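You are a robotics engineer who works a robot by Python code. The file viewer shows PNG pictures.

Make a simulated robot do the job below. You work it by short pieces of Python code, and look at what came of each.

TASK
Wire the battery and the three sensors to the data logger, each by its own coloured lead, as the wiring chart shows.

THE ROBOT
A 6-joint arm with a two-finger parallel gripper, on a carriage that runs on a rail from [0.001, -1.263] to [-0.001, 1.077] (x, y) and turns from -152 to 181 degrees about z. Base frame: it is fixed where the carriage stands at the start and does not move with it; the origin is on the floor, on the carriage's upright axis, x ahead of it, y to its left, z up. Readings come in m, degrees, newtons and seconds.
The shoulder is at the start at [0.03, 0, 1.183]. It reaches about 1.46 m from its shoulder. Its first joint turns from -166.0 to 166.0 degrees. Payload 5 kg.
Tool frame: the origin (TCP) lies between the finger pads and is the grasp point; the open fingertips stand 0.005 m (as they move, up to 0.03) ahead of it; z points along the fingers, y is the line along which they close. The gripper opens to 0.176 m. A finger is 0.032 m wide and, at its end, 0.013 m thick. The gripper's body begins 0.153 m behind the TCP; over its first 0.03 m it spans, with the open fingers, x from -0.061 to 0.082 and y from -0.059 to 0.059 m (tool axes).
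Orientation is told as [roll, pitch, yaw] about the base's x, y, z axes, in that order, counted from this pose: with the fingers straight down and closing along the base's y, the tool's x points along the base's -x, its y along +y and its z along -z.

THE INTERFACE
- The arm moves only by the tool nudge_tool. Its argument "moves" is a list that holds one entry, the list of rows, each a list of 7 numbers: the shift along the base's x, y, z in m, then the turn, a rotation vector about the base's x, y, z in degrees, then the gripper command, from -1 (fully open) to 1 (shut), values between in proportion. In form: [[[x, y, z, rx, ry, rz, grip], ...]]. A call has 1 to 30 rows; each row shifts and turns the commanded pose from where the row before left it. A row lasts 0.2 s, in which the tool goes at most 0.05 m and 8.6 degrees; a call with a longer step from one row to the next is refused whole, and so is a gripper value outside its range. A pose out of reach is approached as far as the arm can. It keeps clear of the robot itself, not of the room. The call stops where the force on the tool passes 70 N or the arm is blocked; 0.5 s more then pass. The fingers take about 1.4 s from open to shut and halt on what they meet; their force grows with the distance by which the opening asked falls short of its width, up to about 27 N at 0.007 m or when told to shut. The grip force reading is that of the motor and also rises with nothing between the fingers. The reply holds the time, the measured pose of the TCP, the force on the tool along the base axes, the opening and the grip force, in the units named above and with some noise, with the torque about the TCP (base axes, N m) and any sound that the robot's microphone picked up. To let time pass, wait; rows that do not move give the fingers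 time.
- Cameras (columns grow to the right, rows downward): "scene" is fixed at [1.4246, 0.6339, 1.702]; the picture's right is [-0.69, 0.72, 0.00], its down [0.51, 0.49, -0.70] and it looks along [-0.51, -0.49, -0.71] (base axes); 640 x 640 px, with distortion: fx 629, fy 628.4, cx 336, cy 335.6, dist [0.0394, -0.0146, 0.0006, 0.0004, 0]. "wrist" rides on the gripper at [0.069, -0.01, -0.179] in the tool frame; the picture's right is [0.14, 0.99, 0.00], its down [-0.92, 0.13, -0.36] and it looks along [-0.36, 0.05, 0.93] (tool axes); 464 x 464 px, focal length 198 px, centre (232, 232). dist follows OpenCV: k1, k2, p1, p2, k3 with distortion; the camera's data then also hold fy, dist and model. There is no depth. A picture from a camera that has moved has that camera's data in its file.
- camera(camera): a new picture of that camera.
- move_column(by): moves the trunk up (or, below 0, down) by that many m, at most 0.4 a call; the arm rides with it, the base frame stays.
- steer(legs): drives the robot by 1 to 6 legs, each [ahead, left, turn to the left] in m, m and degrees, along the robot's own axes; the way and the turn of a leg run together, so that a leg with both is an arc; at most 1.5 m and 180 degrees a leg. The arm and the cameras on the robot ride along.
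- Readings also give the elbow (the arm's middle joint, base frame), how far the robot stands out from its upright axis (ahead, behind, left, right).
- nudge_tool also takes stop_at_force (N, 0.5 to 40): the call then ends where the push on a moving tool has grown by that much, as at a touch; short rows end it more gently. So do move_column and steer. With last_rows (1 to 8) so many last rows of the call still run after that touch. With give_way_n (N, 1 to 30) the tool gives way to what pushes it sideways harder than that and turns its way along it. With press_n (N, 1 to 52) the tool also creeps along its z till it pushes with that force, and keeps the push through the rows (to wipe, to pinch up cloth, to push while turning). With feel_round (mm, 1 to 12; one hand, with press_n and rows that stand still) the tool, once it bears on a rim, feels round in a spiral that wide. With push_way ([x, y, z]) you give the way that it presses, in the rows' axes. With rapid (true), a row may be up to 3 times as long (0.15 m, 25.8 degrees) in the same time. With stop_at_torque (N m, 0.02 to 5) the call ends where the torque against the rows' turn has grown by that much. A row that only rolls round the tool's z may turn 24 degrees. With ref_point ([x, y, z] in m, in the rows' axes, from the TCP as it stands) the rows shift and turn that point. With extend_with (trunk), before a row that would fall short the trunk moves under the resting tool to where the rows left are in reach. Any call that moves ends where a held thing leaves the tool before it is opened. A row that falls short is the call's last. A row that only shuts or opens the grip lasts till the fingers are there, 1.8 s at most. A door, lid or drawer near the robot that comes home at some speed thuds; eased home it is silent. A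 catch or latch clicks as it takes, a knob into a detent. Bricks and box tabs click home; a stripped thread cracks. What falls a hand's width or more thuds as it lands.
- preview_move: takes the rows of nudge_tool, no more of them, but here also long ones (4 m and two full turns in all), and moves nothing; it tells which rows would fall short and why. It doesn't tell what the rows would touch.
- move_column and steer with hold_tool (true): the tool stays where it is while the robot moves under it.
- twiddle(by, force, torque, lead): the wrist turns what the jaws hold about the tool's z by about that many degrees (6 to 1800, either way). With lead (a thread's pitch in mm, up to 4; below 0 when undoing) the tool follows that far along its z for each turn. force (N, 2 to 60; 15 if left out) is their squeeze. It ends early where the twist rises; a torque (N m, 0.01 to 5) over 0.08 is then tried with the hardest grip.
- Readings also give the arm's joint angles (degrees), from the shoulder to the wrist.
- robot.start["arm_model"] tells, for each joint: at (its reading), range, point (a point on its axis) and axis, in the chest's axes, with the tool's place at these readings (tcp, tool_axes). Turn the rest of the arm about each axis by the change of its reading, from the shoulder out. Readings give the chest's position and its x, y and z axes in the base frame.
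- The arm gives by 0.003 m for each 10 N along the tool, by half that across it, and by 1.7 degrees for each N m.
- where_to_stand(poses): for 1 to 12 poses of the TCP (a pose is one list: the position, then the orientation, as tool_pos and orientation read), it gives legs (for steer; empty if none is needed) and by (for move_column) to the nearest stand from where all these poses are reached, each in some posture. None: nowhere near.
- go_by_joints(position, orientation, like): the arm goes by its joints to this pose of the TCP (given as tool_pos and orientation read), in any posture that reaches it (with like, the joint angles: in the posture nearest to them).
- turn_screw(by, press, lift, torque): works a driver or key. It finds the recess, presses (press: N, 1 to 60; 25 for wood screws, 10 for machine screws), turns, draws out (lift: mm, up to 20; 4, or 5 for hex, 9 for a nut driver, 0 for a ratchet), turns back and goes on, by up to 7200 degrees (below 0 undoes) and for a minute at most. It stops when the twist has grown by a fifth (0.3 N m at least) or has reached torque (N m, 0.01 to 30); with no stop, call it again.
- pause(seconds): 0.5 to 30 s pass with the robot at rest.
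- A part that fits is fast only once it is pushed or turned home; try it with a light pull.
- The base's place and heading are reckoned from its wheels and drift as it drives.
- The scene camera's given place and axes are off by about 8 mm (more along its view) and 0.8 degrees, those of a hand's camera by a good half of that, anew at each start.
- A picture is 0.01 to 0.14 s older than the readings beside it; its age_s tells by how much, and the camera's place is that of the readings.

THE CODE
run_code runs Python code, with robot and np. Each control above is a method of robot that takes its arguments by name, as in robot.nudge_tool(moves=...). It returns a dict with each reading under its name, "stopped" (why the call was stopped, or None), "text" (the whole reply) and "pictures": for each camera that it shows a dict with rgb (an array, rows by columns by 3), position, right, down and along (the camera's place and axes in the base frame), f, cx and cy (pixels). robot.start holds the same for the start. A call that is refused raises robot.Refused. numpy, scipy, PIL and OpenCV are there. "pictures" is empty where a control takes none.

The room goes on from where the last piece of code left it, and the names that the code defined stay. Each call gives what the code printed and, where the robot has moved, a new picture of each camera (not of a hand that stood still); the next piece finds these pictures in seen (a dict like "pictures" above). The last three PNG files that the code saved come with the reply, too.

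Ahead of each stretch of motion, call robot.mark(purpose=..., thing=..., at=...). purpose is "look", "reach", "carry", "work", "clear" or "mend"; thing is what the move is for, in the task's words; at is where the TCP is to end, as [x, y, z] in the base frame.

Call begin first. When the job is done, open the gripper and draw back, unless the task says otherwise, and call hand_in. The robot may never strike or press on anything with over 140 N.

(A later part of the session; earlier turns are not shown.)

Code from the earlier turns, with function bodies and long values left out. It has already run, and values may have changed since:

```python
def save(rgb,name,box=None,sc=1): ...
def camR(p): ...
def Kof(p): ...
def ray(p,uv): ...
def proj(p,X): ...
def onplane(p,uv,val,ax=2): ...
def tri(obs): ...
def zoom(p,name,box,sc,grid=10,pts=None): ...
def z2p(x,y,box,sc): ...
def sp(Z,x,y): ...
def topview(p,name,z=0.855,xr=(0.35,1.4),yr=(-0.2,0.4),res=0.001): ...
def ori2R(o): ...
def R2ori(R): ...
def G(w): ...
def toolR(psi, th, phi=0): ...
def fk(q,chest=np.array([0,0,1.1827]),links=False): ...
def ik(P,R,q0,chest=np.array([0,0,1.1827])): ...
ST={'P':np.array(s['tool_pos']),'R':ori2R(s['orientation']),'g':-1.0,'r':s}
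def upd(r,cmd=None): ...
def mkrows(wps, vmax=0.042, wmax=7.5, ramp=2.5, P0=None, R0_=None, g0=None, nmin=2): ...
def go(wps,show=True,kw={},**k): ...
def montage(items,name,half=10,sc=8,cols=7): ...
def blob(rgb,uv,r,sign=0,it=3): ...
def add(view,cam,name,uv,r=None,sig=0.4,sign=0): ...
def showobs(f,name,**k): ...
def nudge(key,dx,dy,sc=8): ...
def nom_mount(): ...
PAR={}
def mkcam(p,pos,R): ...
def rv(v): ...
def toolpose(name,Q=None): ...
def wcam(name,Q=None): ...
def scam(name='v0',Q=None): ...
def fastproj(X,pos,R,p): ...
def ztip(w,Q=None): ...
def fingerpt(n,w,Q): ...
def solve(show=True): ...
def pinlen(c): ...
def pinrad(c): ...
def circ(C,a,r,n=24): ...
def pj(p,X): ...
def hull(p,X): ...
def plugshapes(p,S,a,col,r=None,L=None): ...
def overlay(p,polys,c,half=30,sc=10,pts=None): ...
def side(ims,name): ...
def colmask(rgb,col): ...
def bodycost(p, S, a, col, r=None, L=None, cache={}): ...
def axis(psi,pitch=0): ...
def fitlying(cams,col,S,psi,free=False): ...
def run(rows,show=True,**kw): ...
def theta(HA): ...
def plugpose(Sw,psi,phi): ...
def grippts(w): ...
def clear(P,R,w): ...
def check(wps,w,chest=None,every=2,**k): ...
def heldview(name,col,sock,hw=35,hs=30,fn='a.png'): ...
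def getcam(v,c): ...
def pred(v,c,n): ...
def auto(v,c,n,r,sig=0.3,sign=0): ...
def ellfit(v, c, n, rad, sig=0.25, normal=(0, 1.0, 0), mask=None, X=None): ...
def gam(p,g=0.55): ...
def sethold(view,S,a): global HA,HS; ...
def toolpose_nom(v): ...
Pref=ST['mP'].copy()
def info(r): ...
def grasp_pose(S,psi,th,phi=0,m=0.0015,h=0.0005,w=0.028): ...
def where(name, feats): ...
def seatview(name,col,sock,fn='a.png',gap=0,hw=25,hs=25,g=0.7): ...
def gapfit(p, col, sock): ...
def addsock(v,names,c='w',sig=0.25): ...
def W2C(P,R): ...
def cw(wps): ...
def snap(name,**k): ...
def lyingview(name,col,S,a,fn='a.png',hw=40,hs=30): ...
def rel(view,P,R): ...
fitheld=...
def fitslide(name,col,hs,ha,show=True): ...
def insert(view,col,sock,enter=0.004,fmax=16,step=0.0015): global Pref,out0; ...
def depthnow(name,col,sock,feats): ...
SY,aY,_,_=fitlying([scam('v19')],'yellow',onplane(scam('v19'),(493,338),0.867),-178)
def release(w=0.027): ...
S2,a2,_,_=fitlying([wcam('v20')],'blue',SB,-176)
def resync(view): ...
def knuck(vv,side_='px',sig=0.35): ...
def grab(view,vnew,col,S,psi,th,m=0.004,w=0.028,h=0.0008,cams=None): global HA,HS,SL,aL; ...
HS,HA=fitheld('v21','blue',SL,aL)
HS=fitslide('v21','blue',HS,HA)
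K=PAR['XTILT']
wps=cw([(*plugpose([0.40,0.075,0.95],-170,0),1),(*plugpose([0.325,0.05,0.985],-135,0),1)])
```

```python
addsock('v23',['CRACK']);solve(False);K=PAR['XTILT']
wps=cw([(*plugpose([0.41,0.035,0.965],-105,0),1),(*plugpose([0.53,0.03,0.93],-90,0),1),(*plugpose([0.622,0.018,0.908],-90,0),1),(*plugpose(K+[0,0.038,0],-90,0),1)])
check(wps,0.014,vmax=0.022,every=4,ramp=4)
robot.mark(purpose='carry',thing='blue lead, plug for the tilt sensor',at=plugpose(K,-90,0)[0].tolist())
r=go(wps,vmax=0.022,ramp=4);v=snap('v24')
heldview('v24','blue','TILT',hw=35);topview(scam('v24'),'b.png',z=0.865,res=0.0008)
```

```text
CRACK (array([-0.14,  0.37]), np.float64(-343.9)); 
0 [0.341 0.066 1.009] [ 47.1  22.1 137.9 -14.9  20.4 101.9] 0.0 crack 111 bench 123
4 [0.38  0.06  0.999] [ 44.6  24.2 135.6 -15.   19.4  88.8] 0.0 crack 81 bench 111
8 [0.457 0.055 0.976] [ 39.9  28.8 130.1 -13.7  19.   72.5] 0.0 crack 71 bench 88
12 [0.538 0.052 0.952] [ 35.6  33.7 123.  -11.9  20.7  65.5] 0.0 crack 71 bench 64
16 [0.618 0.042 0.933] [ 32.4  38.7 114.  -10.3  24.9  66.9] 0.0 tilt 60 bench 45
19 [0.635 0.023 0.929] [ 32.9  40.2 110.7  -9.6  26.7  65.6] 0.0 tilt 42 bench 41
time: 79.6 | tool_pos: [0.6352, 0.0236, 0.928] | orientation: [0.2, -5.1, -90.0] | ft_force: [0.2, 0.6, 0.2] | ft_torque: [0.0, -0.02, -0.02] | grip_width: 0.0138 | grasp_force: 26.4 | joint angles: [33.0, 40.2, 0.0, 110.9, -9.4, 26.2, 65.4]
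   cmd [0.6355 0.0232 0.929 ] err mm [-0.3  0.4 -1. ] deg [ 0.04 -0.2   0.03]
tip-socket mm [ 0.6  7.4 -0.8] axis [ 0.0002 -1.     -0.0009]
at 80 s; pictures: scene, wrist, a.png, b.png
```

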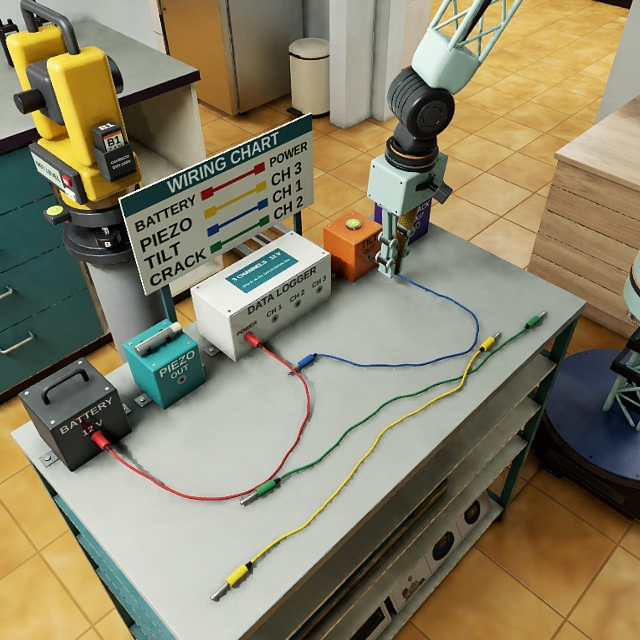

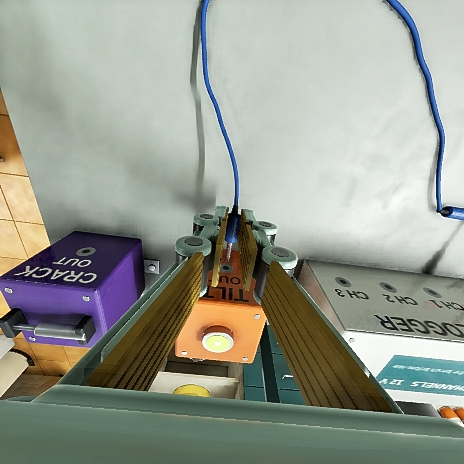

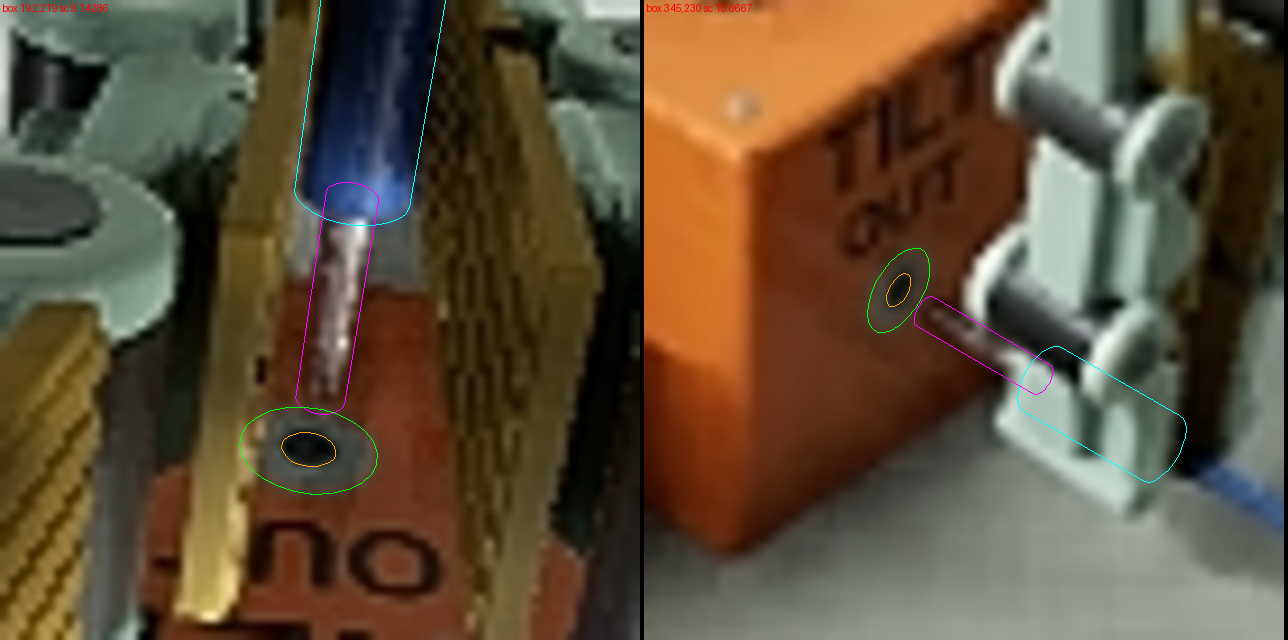

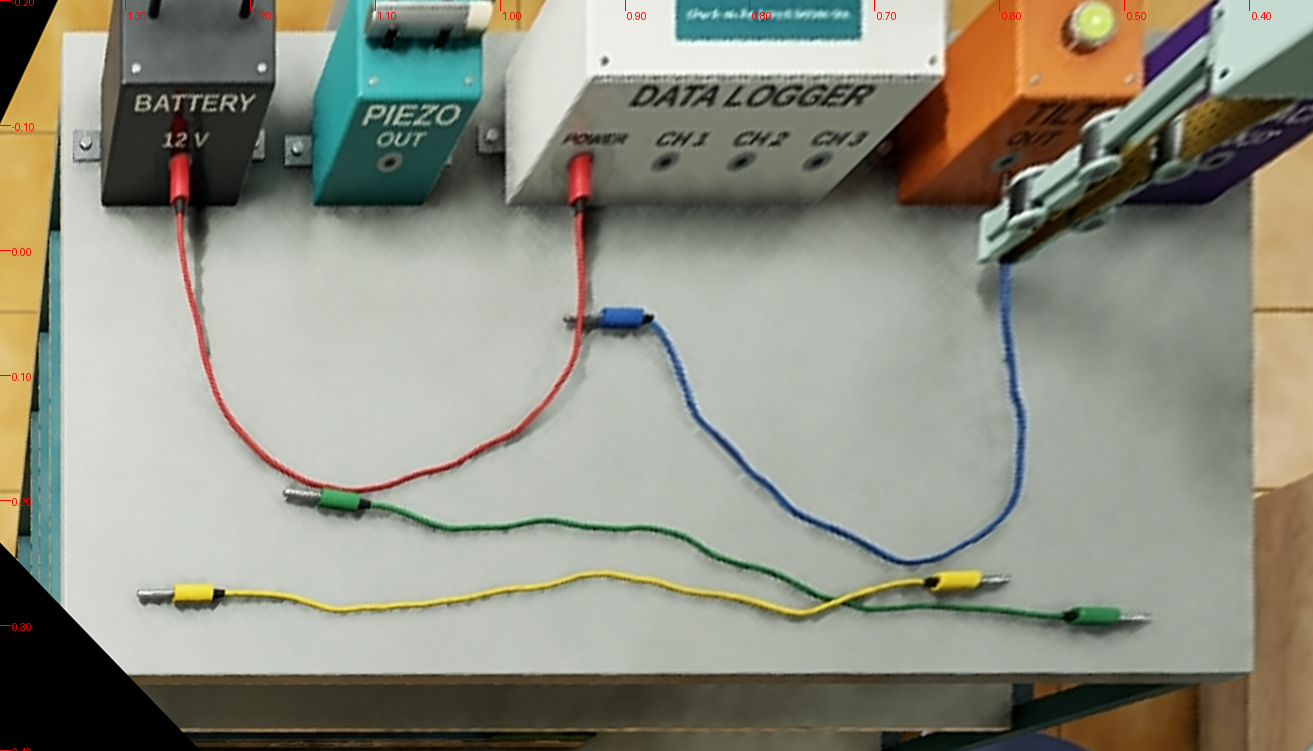

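```python
addsock('v24',['TILT','CRACK','CH3','CH2','CH1'],sig=0.2);solve(False);print(PAR['pose_v24'])
SL[2]=PAR['bench'][3]+0.007;HS,HA=fitheld('v21','blue',SL,aL);HS=fitslide('v21','blue',HS,HA);fitslide('v24','blue',HS,HA)
robot.mark(purpose='work',thing='blue plug into the tilt sensor',at=(ST['P']+[0,-0.0375,0]).tolist())
ok=insert('v24','blue','TILT',step=0.002,fmax=18)
v=snap('v25');depthnow('v25','blue','TILT',['CRACK','CH3','CH2']);heldview('v25','blue','TILT',hw=30);topview(scam('v25'),'b.png',z=0.865,res=0.0008)
```

```text
TILT (array([-0.07, -0.16]), np.float64(-198.0)); CRACK (array([ 0.5 , -0.25]), np.float64(-348.2)); CH3 (array([ 0.24, -0.17]), np.float64(-309.4)); CH2 (array([ 0.51, -0.15]), np.float64(-267.1)); CH1 (array([0.81, 0.08]), np.float64(-246.6)); 
[-0.0001 -0.0002  0.     -0.0001  0.0011 -0.0005]
slide -0.2 -0.7
slide -0.1 -0.42
offset mm [ 0.5  7.1 -1. ] turn [-0.05 -0.    0.09]
entered 4.9 [2.4, 1.4, -1.2] []
depth 32.1 [3.6, 4.6, 0.1] [0.07, -0.14, 0.1] ['heard: snap', "stopped in row 18: the force on the tool changed by as much as was asked; the commanded pose now lies on the row's line, as far along as the tool got"]
CRACK (array([1.09, 0.33]), np.float64(-297.8)); CH3 (array([ 0.67, -0.05]), np.float64(-271.8)); CH2 (array([ 0.69, -0.24]), np.float64(-258.4)); 
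slide 0.4 -0.2
shoulder-face mm [-0.2 -1.1 -0.2]
tip-socket mm [  0.  -31.1  -0.6] axis [ 0.0066 -0.9999 -0.0106]
at 86 s; pictures: scene, wrist, a.png, b.png
```

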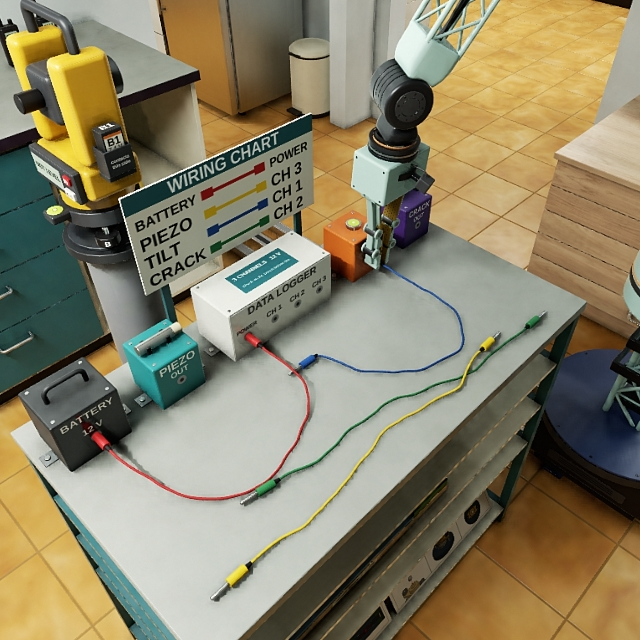

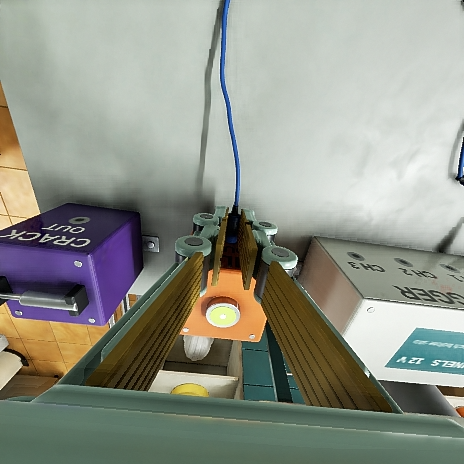

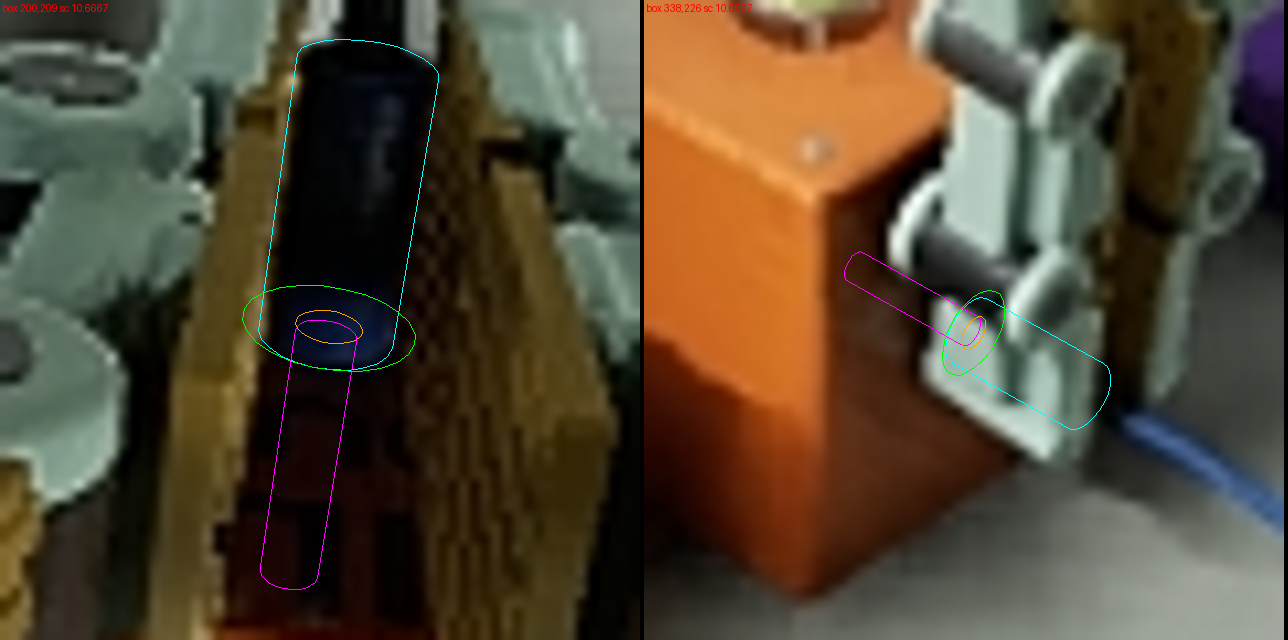

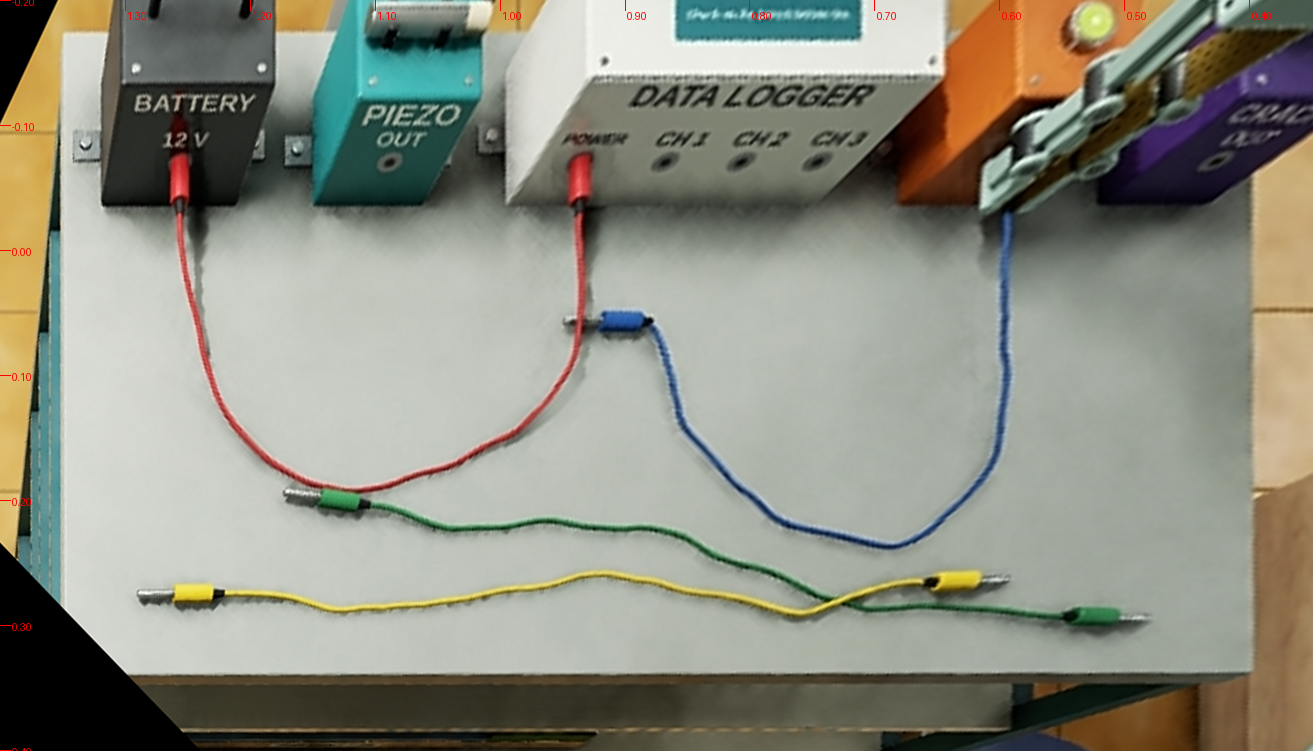

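```python
def release(w=0.027):
    f=ST['r']['ft_force'][1];d=max(f,0)*0.0004+0.0012
    r=run([[0,d/2,0,0,0,0,1]]*2+[[0,0,0,0,0,0,1]]*2,show=False);print('pull',r['mean force'],'depth',round((Pref[1]-ST['mP'][1]-out0)*1000,1),info(r))
    return r
r=release()
robot.mark(purpose='clear',thing='blue plug in the tilt sensor',at=(ST['P']+[0,0.004,0.03]).tolist())
r=run([[0,-0.0005,0,0,0,0,G(0.027)]],show=False)
SB,aB,_,_=fitlying([scam('v25')],'blue',[0.92,0.057,0.867],0);ps=np.degrees(np.arctan2(aB[1],aB[0]))
Pg,Rg=grasp_pose(SB,ps,5,0,m=0.004,w=0.028,h=0.0008)
wps=[(ST['P']+[0,0.005,0.03],ST['R'],G(0.027))]+cw([([0.72,0.04,0.985],toolR(-62,5,0),G(0.028)),([0.87,0.056,0.96],toolR(-10,5,0),G(0.028)),(Pg+[0,0,0.022],Rg,G(0.028))])
check(wps,0.028,every=3,ramp=3)
robot.mark(purpose='reach',thing='blue lead, plug for CH 1',at=Pg.tolist())
r=go(wps,ramp=3);v=snap('v26')
S2,a2,_,_=fitlying([wcam('v26')],'blue',SB,ps);lyingview('v26','blue',S2,a2,hw=50);seatview('v26','blue','TILT','b.png')
```

```text
pull [4.44, -4.36, -1.88] depth 31.7 []
blue [919.34  57.9   -1.05] -0.719
0 [ 0.635 -0.013  0.93 ] [ 35.3  41.2 107.9  -9.   28.2  62.4] 0.0 tilt 5 bench 41
3 [0.643 0.002 0.97 ] [ 34.1  38.1 107.8  -7.6  31.   55.7] 0.0 tilt 18 bench 81
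6 [0.721 0.04  0.985] [ 29.3  39.5 101.8  -4.7  34.6  36.3] 0.0 tilt 49 bench 96
9 [0.784 0.048 0.981] [27.3 42.7 94.8 -1.8 37.6 14.3] 0.0 logger 41 bench 92
12 [0.846 0.053 0.968] [25.9 47.  86.7  1.  41.3 -8. ] 0.0 logger 42 bench 79
15 [0.893 0.058 0.92 ] [ 24.9  52.9  80.1   2.8  42.5 -24.6] 0.0 logger 49 bench 31
16 [0.897 0.058 0.912] [ 24.8  53.6  79.5   3.   42.4 -25.9] 0.0 logger 49 bench 23
time: 91.5 | tool_pos: [0.897, 0.0593, 0.9099] | orientation: [-0.1, -4.9, -1.1] | ft_force: [-0.4, 1.0, 1.1] | ft_torque: [-0.06, -0.02, 0.0] | grip_width: 0.0281 | grasp_force: 0.1 | joint angles: [24.8, 53.6, 0.0, 79.7, 2.8, 42.2, -25.5]
   cmd [0.897  0.0578 0.9122] err mm [-0.   1.5 -2.3] deg [-0.1   0.1  -0.07]
blue [921.6   58.7   -0.98] -0.726
at 91 s; pictures: scene, wrist, a.png, b.png
```

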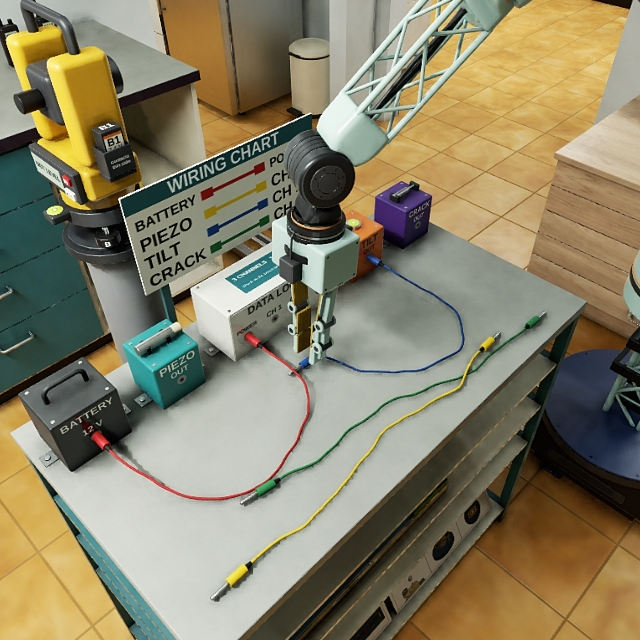

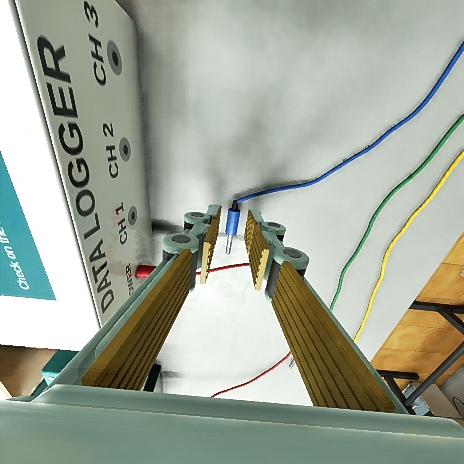

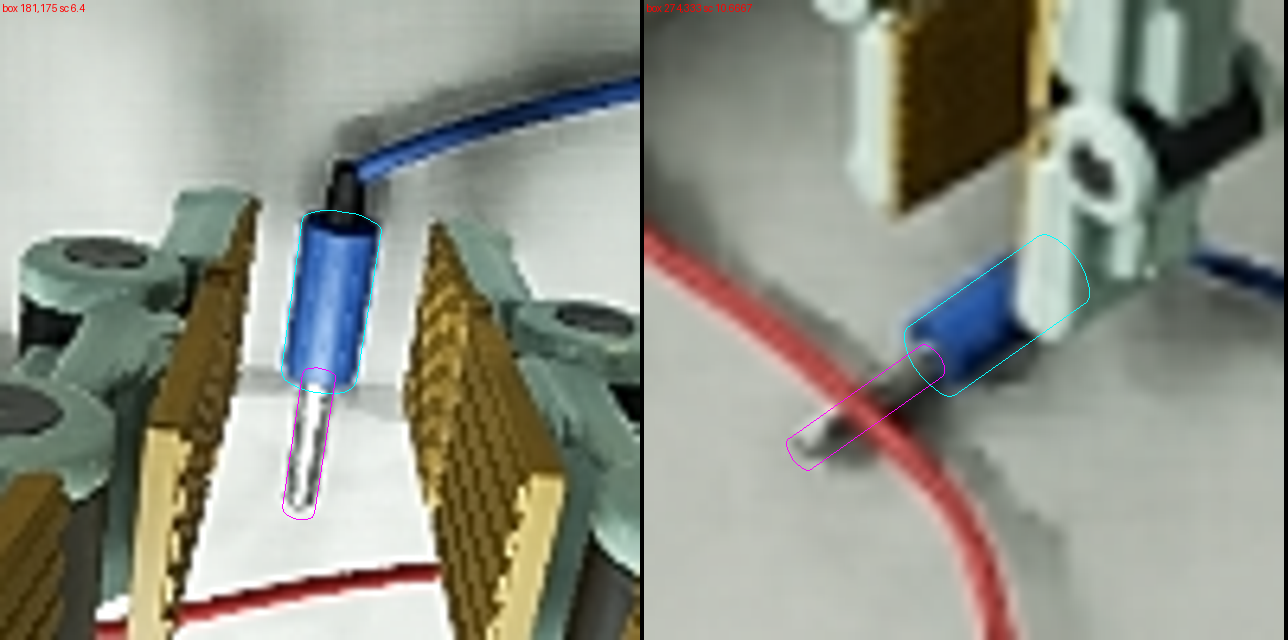

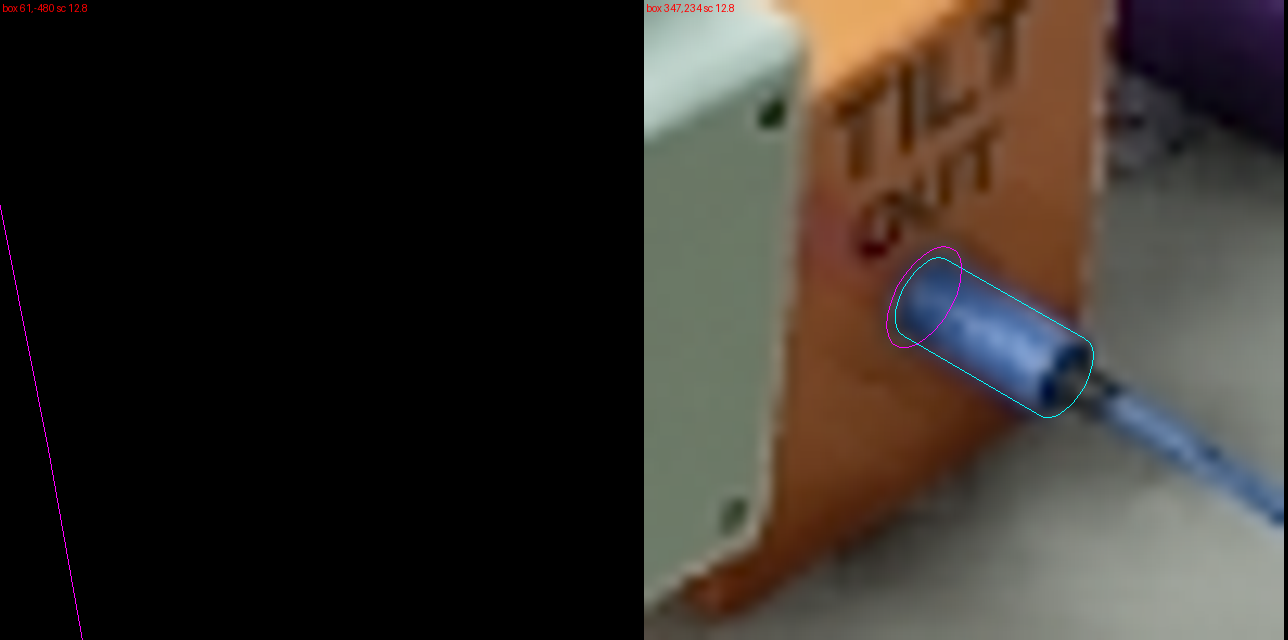

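```python
addsock('v26',['CH1','CH2','CH3']);knuck('v26','mx');solve(False);print(PAR['pose_v26'])
def grab(view,vnew,col,S,psi,th,m=0.004,w=0.028,h=0.0008,cams=None,feats=(),ks=None):
    global HS,HA,SL,aL
    SL,aL,_,_=fitlying(cams or [wcam(view)],col,S,psi);ps=np.degrees(np.arctan2(aL[1],aL[0]))
    Pg,Rg=grasp_pose(SL,ps,th,0,m=m,w=w,h=h);Pc,Rc=W2C(Pg,Rg);print('shift',((Pc-ST['P'])*1000).round(1))
    Pm=Pc+[0,0,0.009]
    r=go([(Pm,Rc,G(w)),(Pc,Rc,G(w))],vmax=0.005,ramp=2,kw={'stop_at_force':4})
    if r['stopped'] and ST['P'][2]-Pc[2]>0.002: return False
    r=run([[0,0,0,0,0,0,1.0]]);snap(vnew)
    if feats: addsock(vnew,feats)
    if ks: knuck(vnew,ks)
    if feats or ks: solve(False);print(PAR['pose_'+vnew])
    SL[2]=PAR['bench'][3]+0.007
    HS,HA=fitheld(vnew,col,SL,aL);HS=fitslide(vnew,col,HS,HA);print(HS,HA)
    P_,R_=toolpose(vnew);lyingview(vnew,col,P_+R_@HS,R_@HA,hw=40);return True
grab('v26','v27','blue',S2,-1,5,feats=['CH1','CH2','CH3'],ks='mx')
showobs(lambda k:k[0] in('v26','v27'),'c.png')
```

```text
CH1 (array([0.96, 0.13]), np.float64(-342.1)); CH2 (array([1.27, 0.6 ]), np.float64(-328.4)); CH3 (array([1.69, 1.31]), np.float64(-329.7)); 
[-0.0002 -0.0005  0.0004 -0.0003  0.0005  0.0001]
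blue [921.43  57.99  -0.97] -0.729
shift [  2.2   0.2 -22. ]
time: 93.3 | tool_pos: [0.8989, 0.0586, 0.8903] | orientation: [-0.2, -5.0, -0.7] | ft_force: [0.1, 0.2, 2.3] | ft_torque: [0.03, 0.08, 0.0] | grip_width: 0.0281 | grasp_force: 0.0 | joint angles: [24.7, 54.9, 0.0, 79.7, 3.0, 40.9, -26.1]
   cmd [0.8992 0.0581 0.8902] err mm [-0.3  0.5  0.1] deg [-0.2   0.    0.23]
time: 94.7 | tool_pos: [0.8983, 0.0596, 0.8889] | orientation: [-0.1, -4.9, -0.7] | ft_force: [0.0, -0.3, 0.4] | mean force: [-0.11, 0.15, 0.8] | ft_torque: [-0.01, 0.04, 0.01] | grip_width: 0.0143 | grasp_force: 27.0 | joint angles: [24.7, 54.9, 0.0, 79.6, 3.0, 41.0, -26.1]
   cmd [0.8992 0.0581 0.8902] err mm [-0.9  1.5 -1.3] deg [-0.1   0.1   0.23]
CH1 (array([0.46, 0.61]), np.float64(-346.1)); CH2 (array([0.65, 0.77]), np.float64(-336.0)); CH3 (array([0.83, 0.75]), np.float64(-317.7)); 
[-0.0003 -0.0003 -0.0001  0.0003 -0.      0.    ]
slide 0.2 -0.68
[-0.0211  0.      0.025 ] [-0.9964  0.      0.0849]
at 95 s; pictures: scene, wrist, a.png, c.png
```

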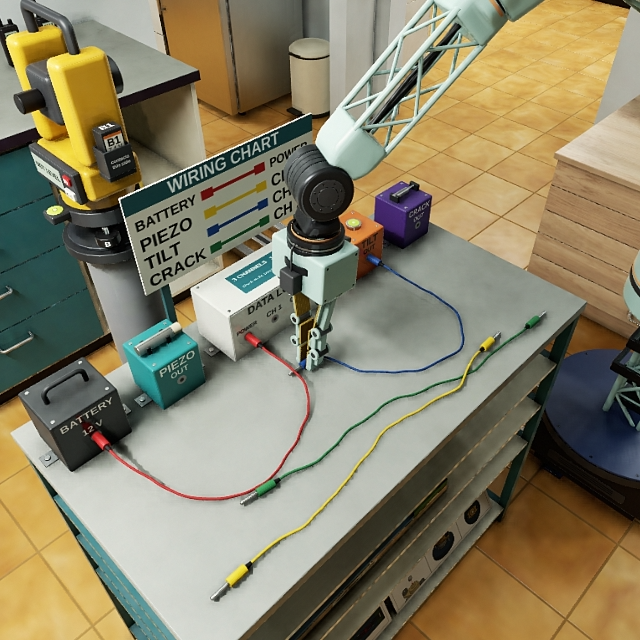

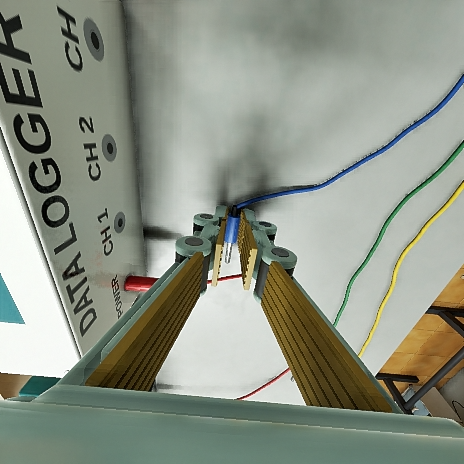

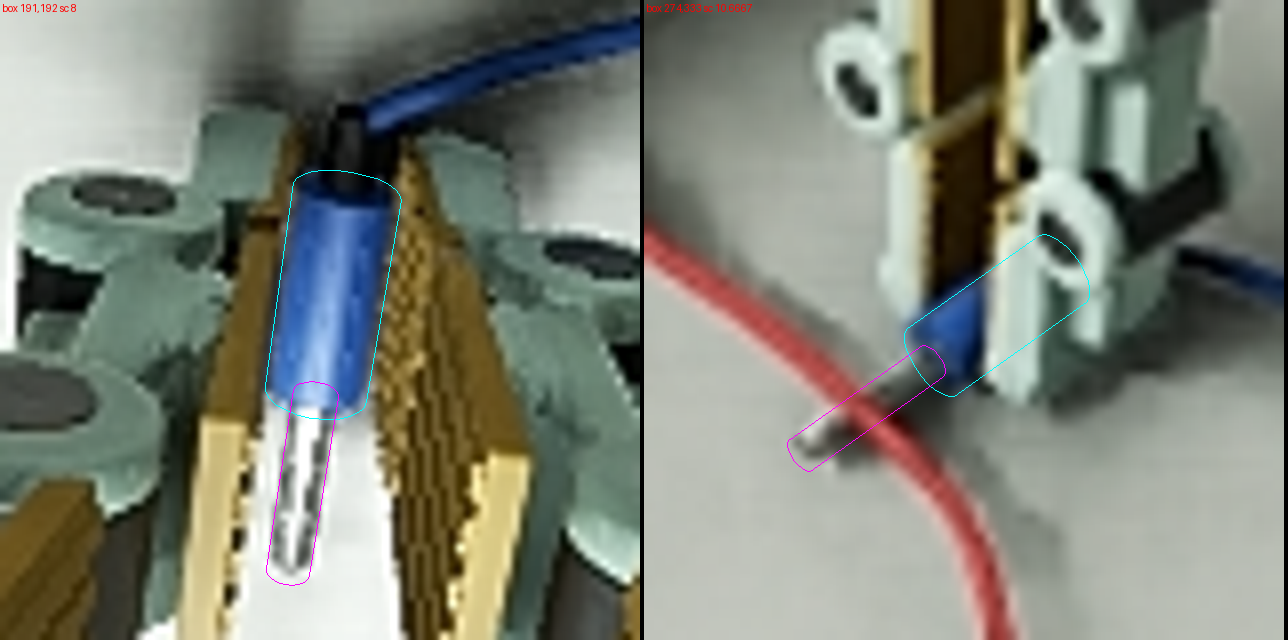

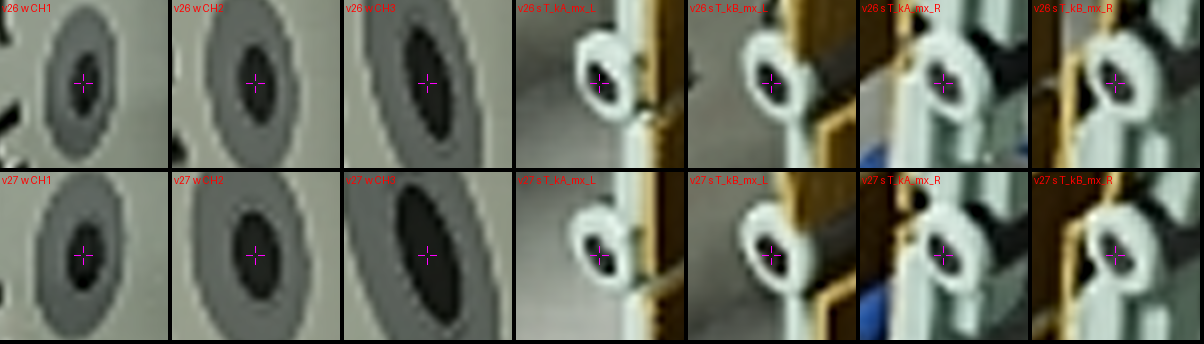

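```python
K=PAR['XCH1']
wps=cw([(*plugpose([0.913,0.055,0.886],-8,0),1),(*plugpose([0.902,0.028,0.905],-55,0),1),(*plugpose(K+[0,0.038,0],-90,0),1)])
check(wps,0.014,vmax=0.018,every=4,ramp=3)
robot.mark(purpose='carry',thing='blue lead, plug for CH 1',at=plugpose(K,-90,0)[0].tolist())
r=go(wps,vmax=0.018,ramp=3);v=snap('v28')
addsock('v28',['CH1','CH3','PIEZO'],sig=0.2);solve(False);print(PAR['pose_v28']);fitslide('v28','blue',HS,HA)
heldview('v28','blue','CH1',hw=35);topview(scam('v28'),'b.png',z=0.865,res=0.0008);showobs(lambda k:k[0] in('v28',),'c.png')
```

```text
0 [0.899 0.058 0.89 ] [ 24.7  55.   79.4   3.1  41.1 -26. ] 0.0 logger 52 bench 2
4 [0.89  0.057 0.917] [24.5 52.7 80.9  0.8 41.5 -6.7] 0.0 logger 53 bench 28
8 [0.889 0.049 0.928] [24.1 52.4 79.9 -2.9 43.3 26. ] 0.0 logger 48 bench 39
12 [0.892 0.034 0.928] [24.2 53.8 76.5 -5.4 47.  57.1] 0.0 logger 45 bench 40
15 [0.895 0.024 0.928] [24.4 54.8 74.1 -5.9 49.2 69.3] 0.0 logger 43 bench 40
time: 98.2 | tool_pos: [0.8965, 0.0257, 0.9264] | orientation: [0.3, -4.9, -89.7] | ft_force: [-0.3, -0.1, 0.7] | ft_torque: [-0.04, 0.0, 0.0] | grip_width: 0.0143 | grasp_force: 26.5 | joint angles: [24.4, 54.6, 0.0, 74.9, -5.8, 48.3, 69.2]
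   cmd [0.8953 0.024  0.9283] err mm [ 1.2  1.7 -1.9] deg [-0.03 -0.3   0.29]
CH1 (array([ 1.17, -0.4 ]), np.float64(-279.8)); CH3 (array([ 1.02, -0.49]), np.float64(-367.4)); PIEZO (array([ 0.82, -0.25]), np.float64(-266.0)); 
[-0.0009 -0.0004  0.0002 -0.0002  0.0004  0.    ]
slide -0.2 -0.31
tip-socket mm [ 0.3  9.  -1.2] axis [ 0.0035 -1.      0.0008]
at 98 s; pictures: scene, wrist, a.png, b.png, c.png
```

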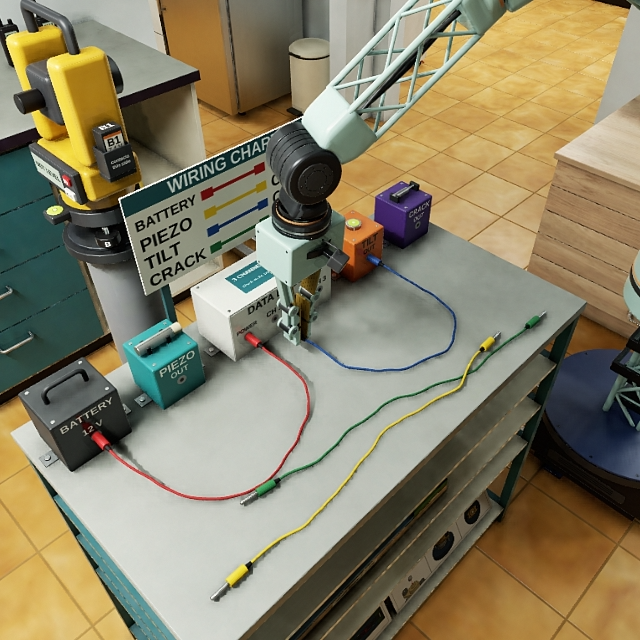

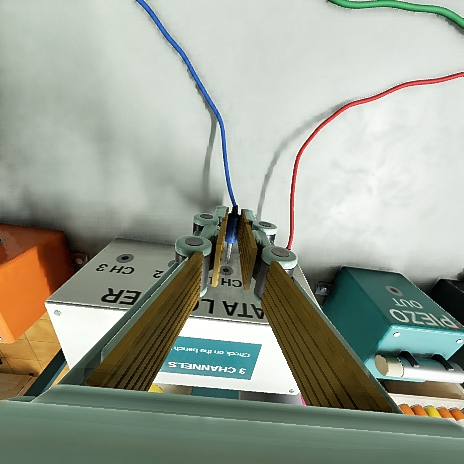

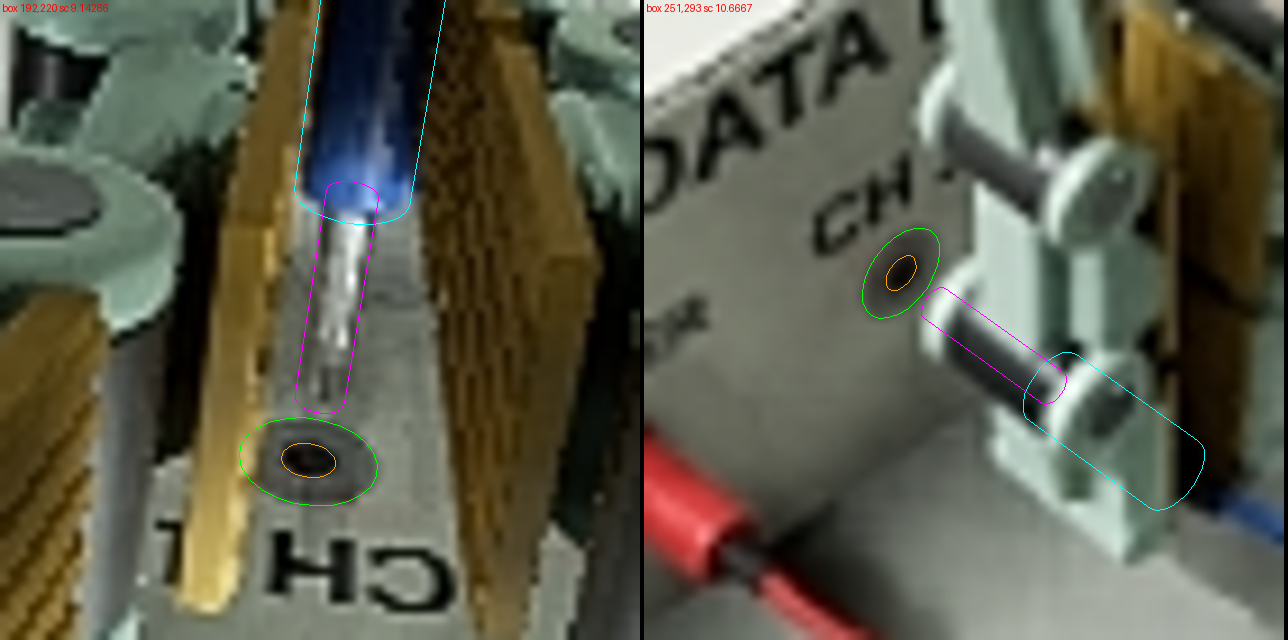

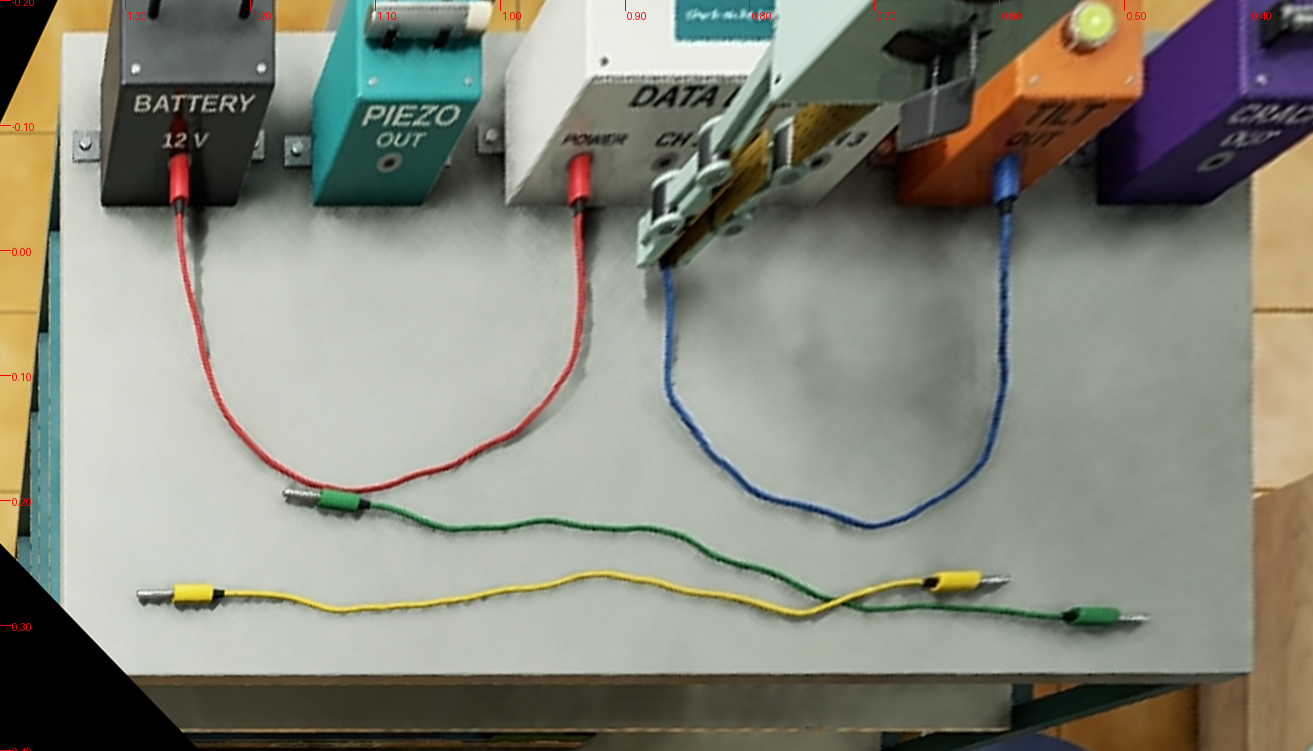

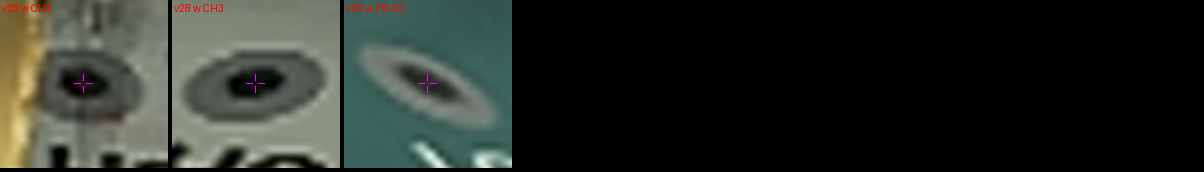

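```python
robot.mark(purpose='work',thing='blue plug into CH 1',at=(ST['P']+[0,-0.039,0]).tolist())
ok=insert('v28','blue','CH1',step=0.002,fmax=18)
v=snap('v29');depthnow('v29','blue','CH1',['CH3','PIEZO']);heldview('v29','blue','CH1',hw=30)
topview(scam('v29'),'c.png',z=0.867,xr=(0.46,0.8),yr=(0.17,0.34),res=0.0003)
```

```text
offset mm [ 0.3  9.  -1.2] turn [ 0.05  0.   -0.14]
entered 4.2 [0.1, 1.5, -1.3] []
depth 31.9 [2.5, 5.6, -1.2] [0.08, 0.03, 0.12] ['heard: snap', "stopped in row 19: the force on the tool changed by as much as was asked; the commanded pose now lies on the row's line, as far along as the tool got"]
CH3 (array([ 0.13, -0.21]), np.float64(-329.9)); PIEZO (array([-0.47, -0.58]), np.float64(-241.0)); 
slide 0.3 -0.19
shoulder-face mm [ 0.4 -1.5 -0.5]
tip-socket mm [  0.4 -31.5  -1. ] axis [ 0.0003 -0.9999 -0.0164]
at 105 s; pictures: scene, wrist, a.png, c.png
```

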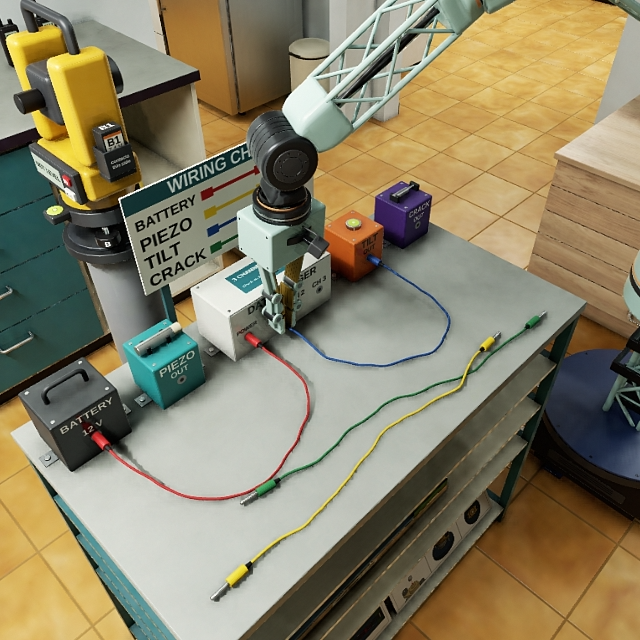

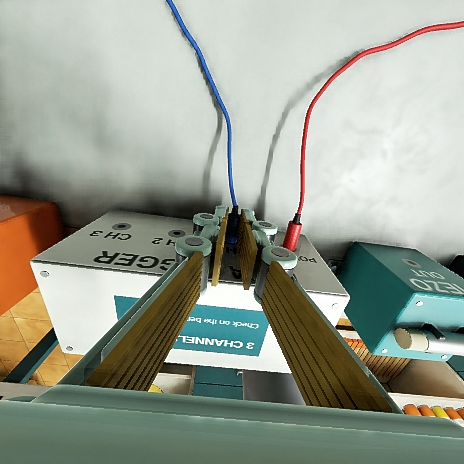

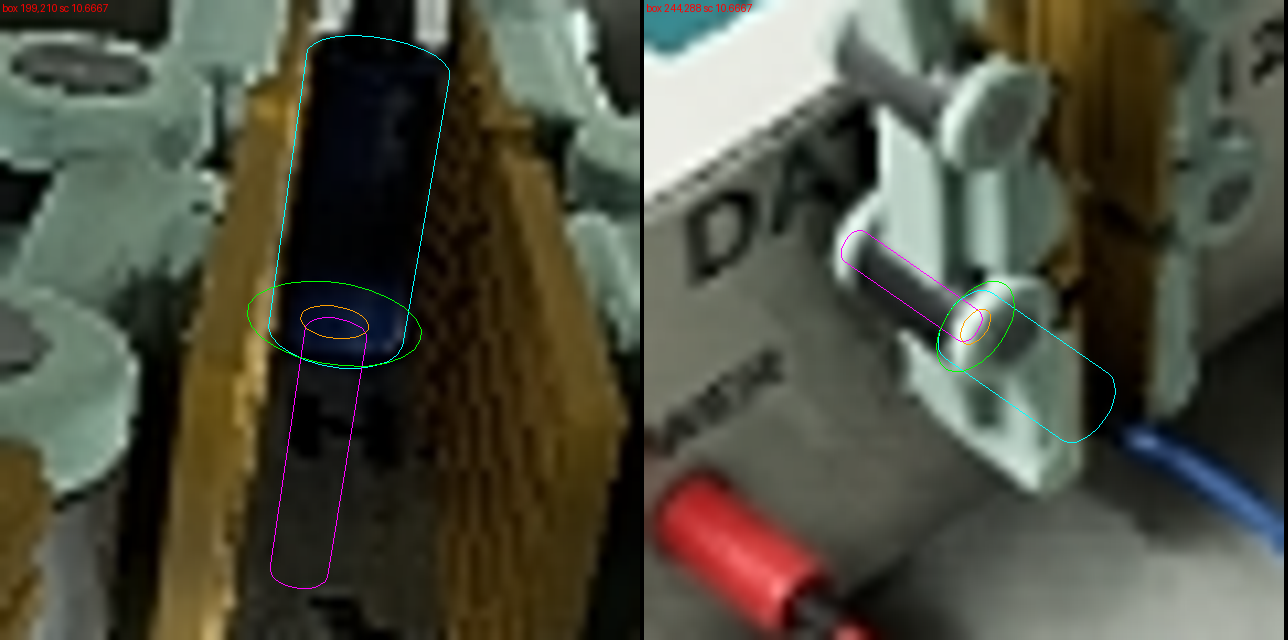

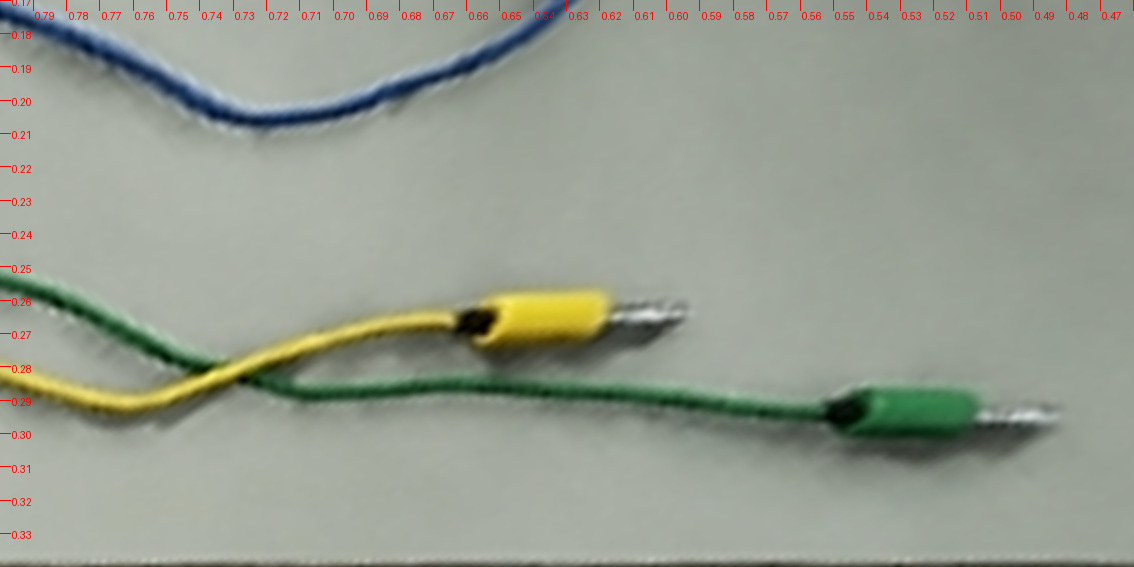

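```python
r=release()
robot.mark(purpose='clear',thing='blue plug in CH 1',at=(ST['P']+[0,0.004,0.03]).tolist())
r=run([[0,-0.0005,0,0,0,0,G(0.027)]],show=False)
Pg,Rg=grasp_pose(SY,-176,5,0,m=0.004,w=0.024,h=0.0008)
wps=[(ST['P']+[0,0.005,0.03],ST['R'],G(0.027))]+cw([([0.81,0.10,0.985],toolR(-120,5,0),G(0.026)),([0.675,0.235,0.955],toolR(-168,5,0),G(0.024)),(Pg+[0,-0.003,0.022],Rg,G(0.024))])
check(wps,0.028,every=3,ramp=3)
robot.mark(purpose='reach',thing='yellow lead, plug for CH 3',at=(Pg+[0,-0.013,0]).tolist())
r=go(wps,ramp=3);v=snap('v30')
S2,a2,_,_=fitlying([wcam('v30')],'yellow',SY,-176);lyingview('v30','yellow',S2,a2,hw=50);seatview('v30','blue','CH1','b.png')
topview(wcam('v30'),'c.png',z=0.8625,xr=(0.56,0.76),yr=(0.22,0.32),res=0.0002)
```

```text
pull [4.71, -3.65, -2.41] depth 31.6 []
0 [ 0.895 -0.012  0.93 ] [26.4 56.  71.  -5.6 51.  67.1] 0.0 logger 6 bench 40
3 [0.888 0.007 0.969] [25.5 53.  72.5 -5.8 53.1 74.3] 0.0 logger 21 bench 80
6 [0.818 0.091 0.985] [22.3 45.4 88.  -6.8 47.3 99.8] 0.0 logger 93 bench 96
9 [0.757 0.156 0.981] [ 19.9  41.   99.   -6.5  42.7 123.7] 0.0 logger 147 bench 91
12 [0.698 0.213 0.964] [ 17.7  38.1 108.9  -5.1  37.1 146.4] 0.0 tilt 203 bench 75
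15 [0.649 0.26  0.919] [ 15.8  38.7 117.3  -3.7  28.7 162.4] 0.0 tilt 250 bench 29
16 [0.645 0.263 0.912] [ 15.6  39.  118.   -3.6  27.7 163.6] 0.0 tilt 254 bench 23
time: 110.8 | tool_pos: [0.6435, 0.2615, 0.9124] | orientation: [0.2, -4.9, -176.1] | ft_force: [0.1, -0.4, -0.3] | ft_torque: [-0.07, 0.01, 0.01] | grip_width: 0.0246 | grasp_force: 0.0 | joint angles: [15.6, 39.0, 0.0, 118.2, -4.2, 27.5, 164.4]
   cmd [0.6447 0.2633 0.9119] err mm [-1.2 -1.8  0.5] deg [-0.19 -0.11 -0.13]
yellow [ 623.52  263.71 -176.37] -0.465
at 111 s; pictures: scene, wrist, a.png, b.png, c.png
```

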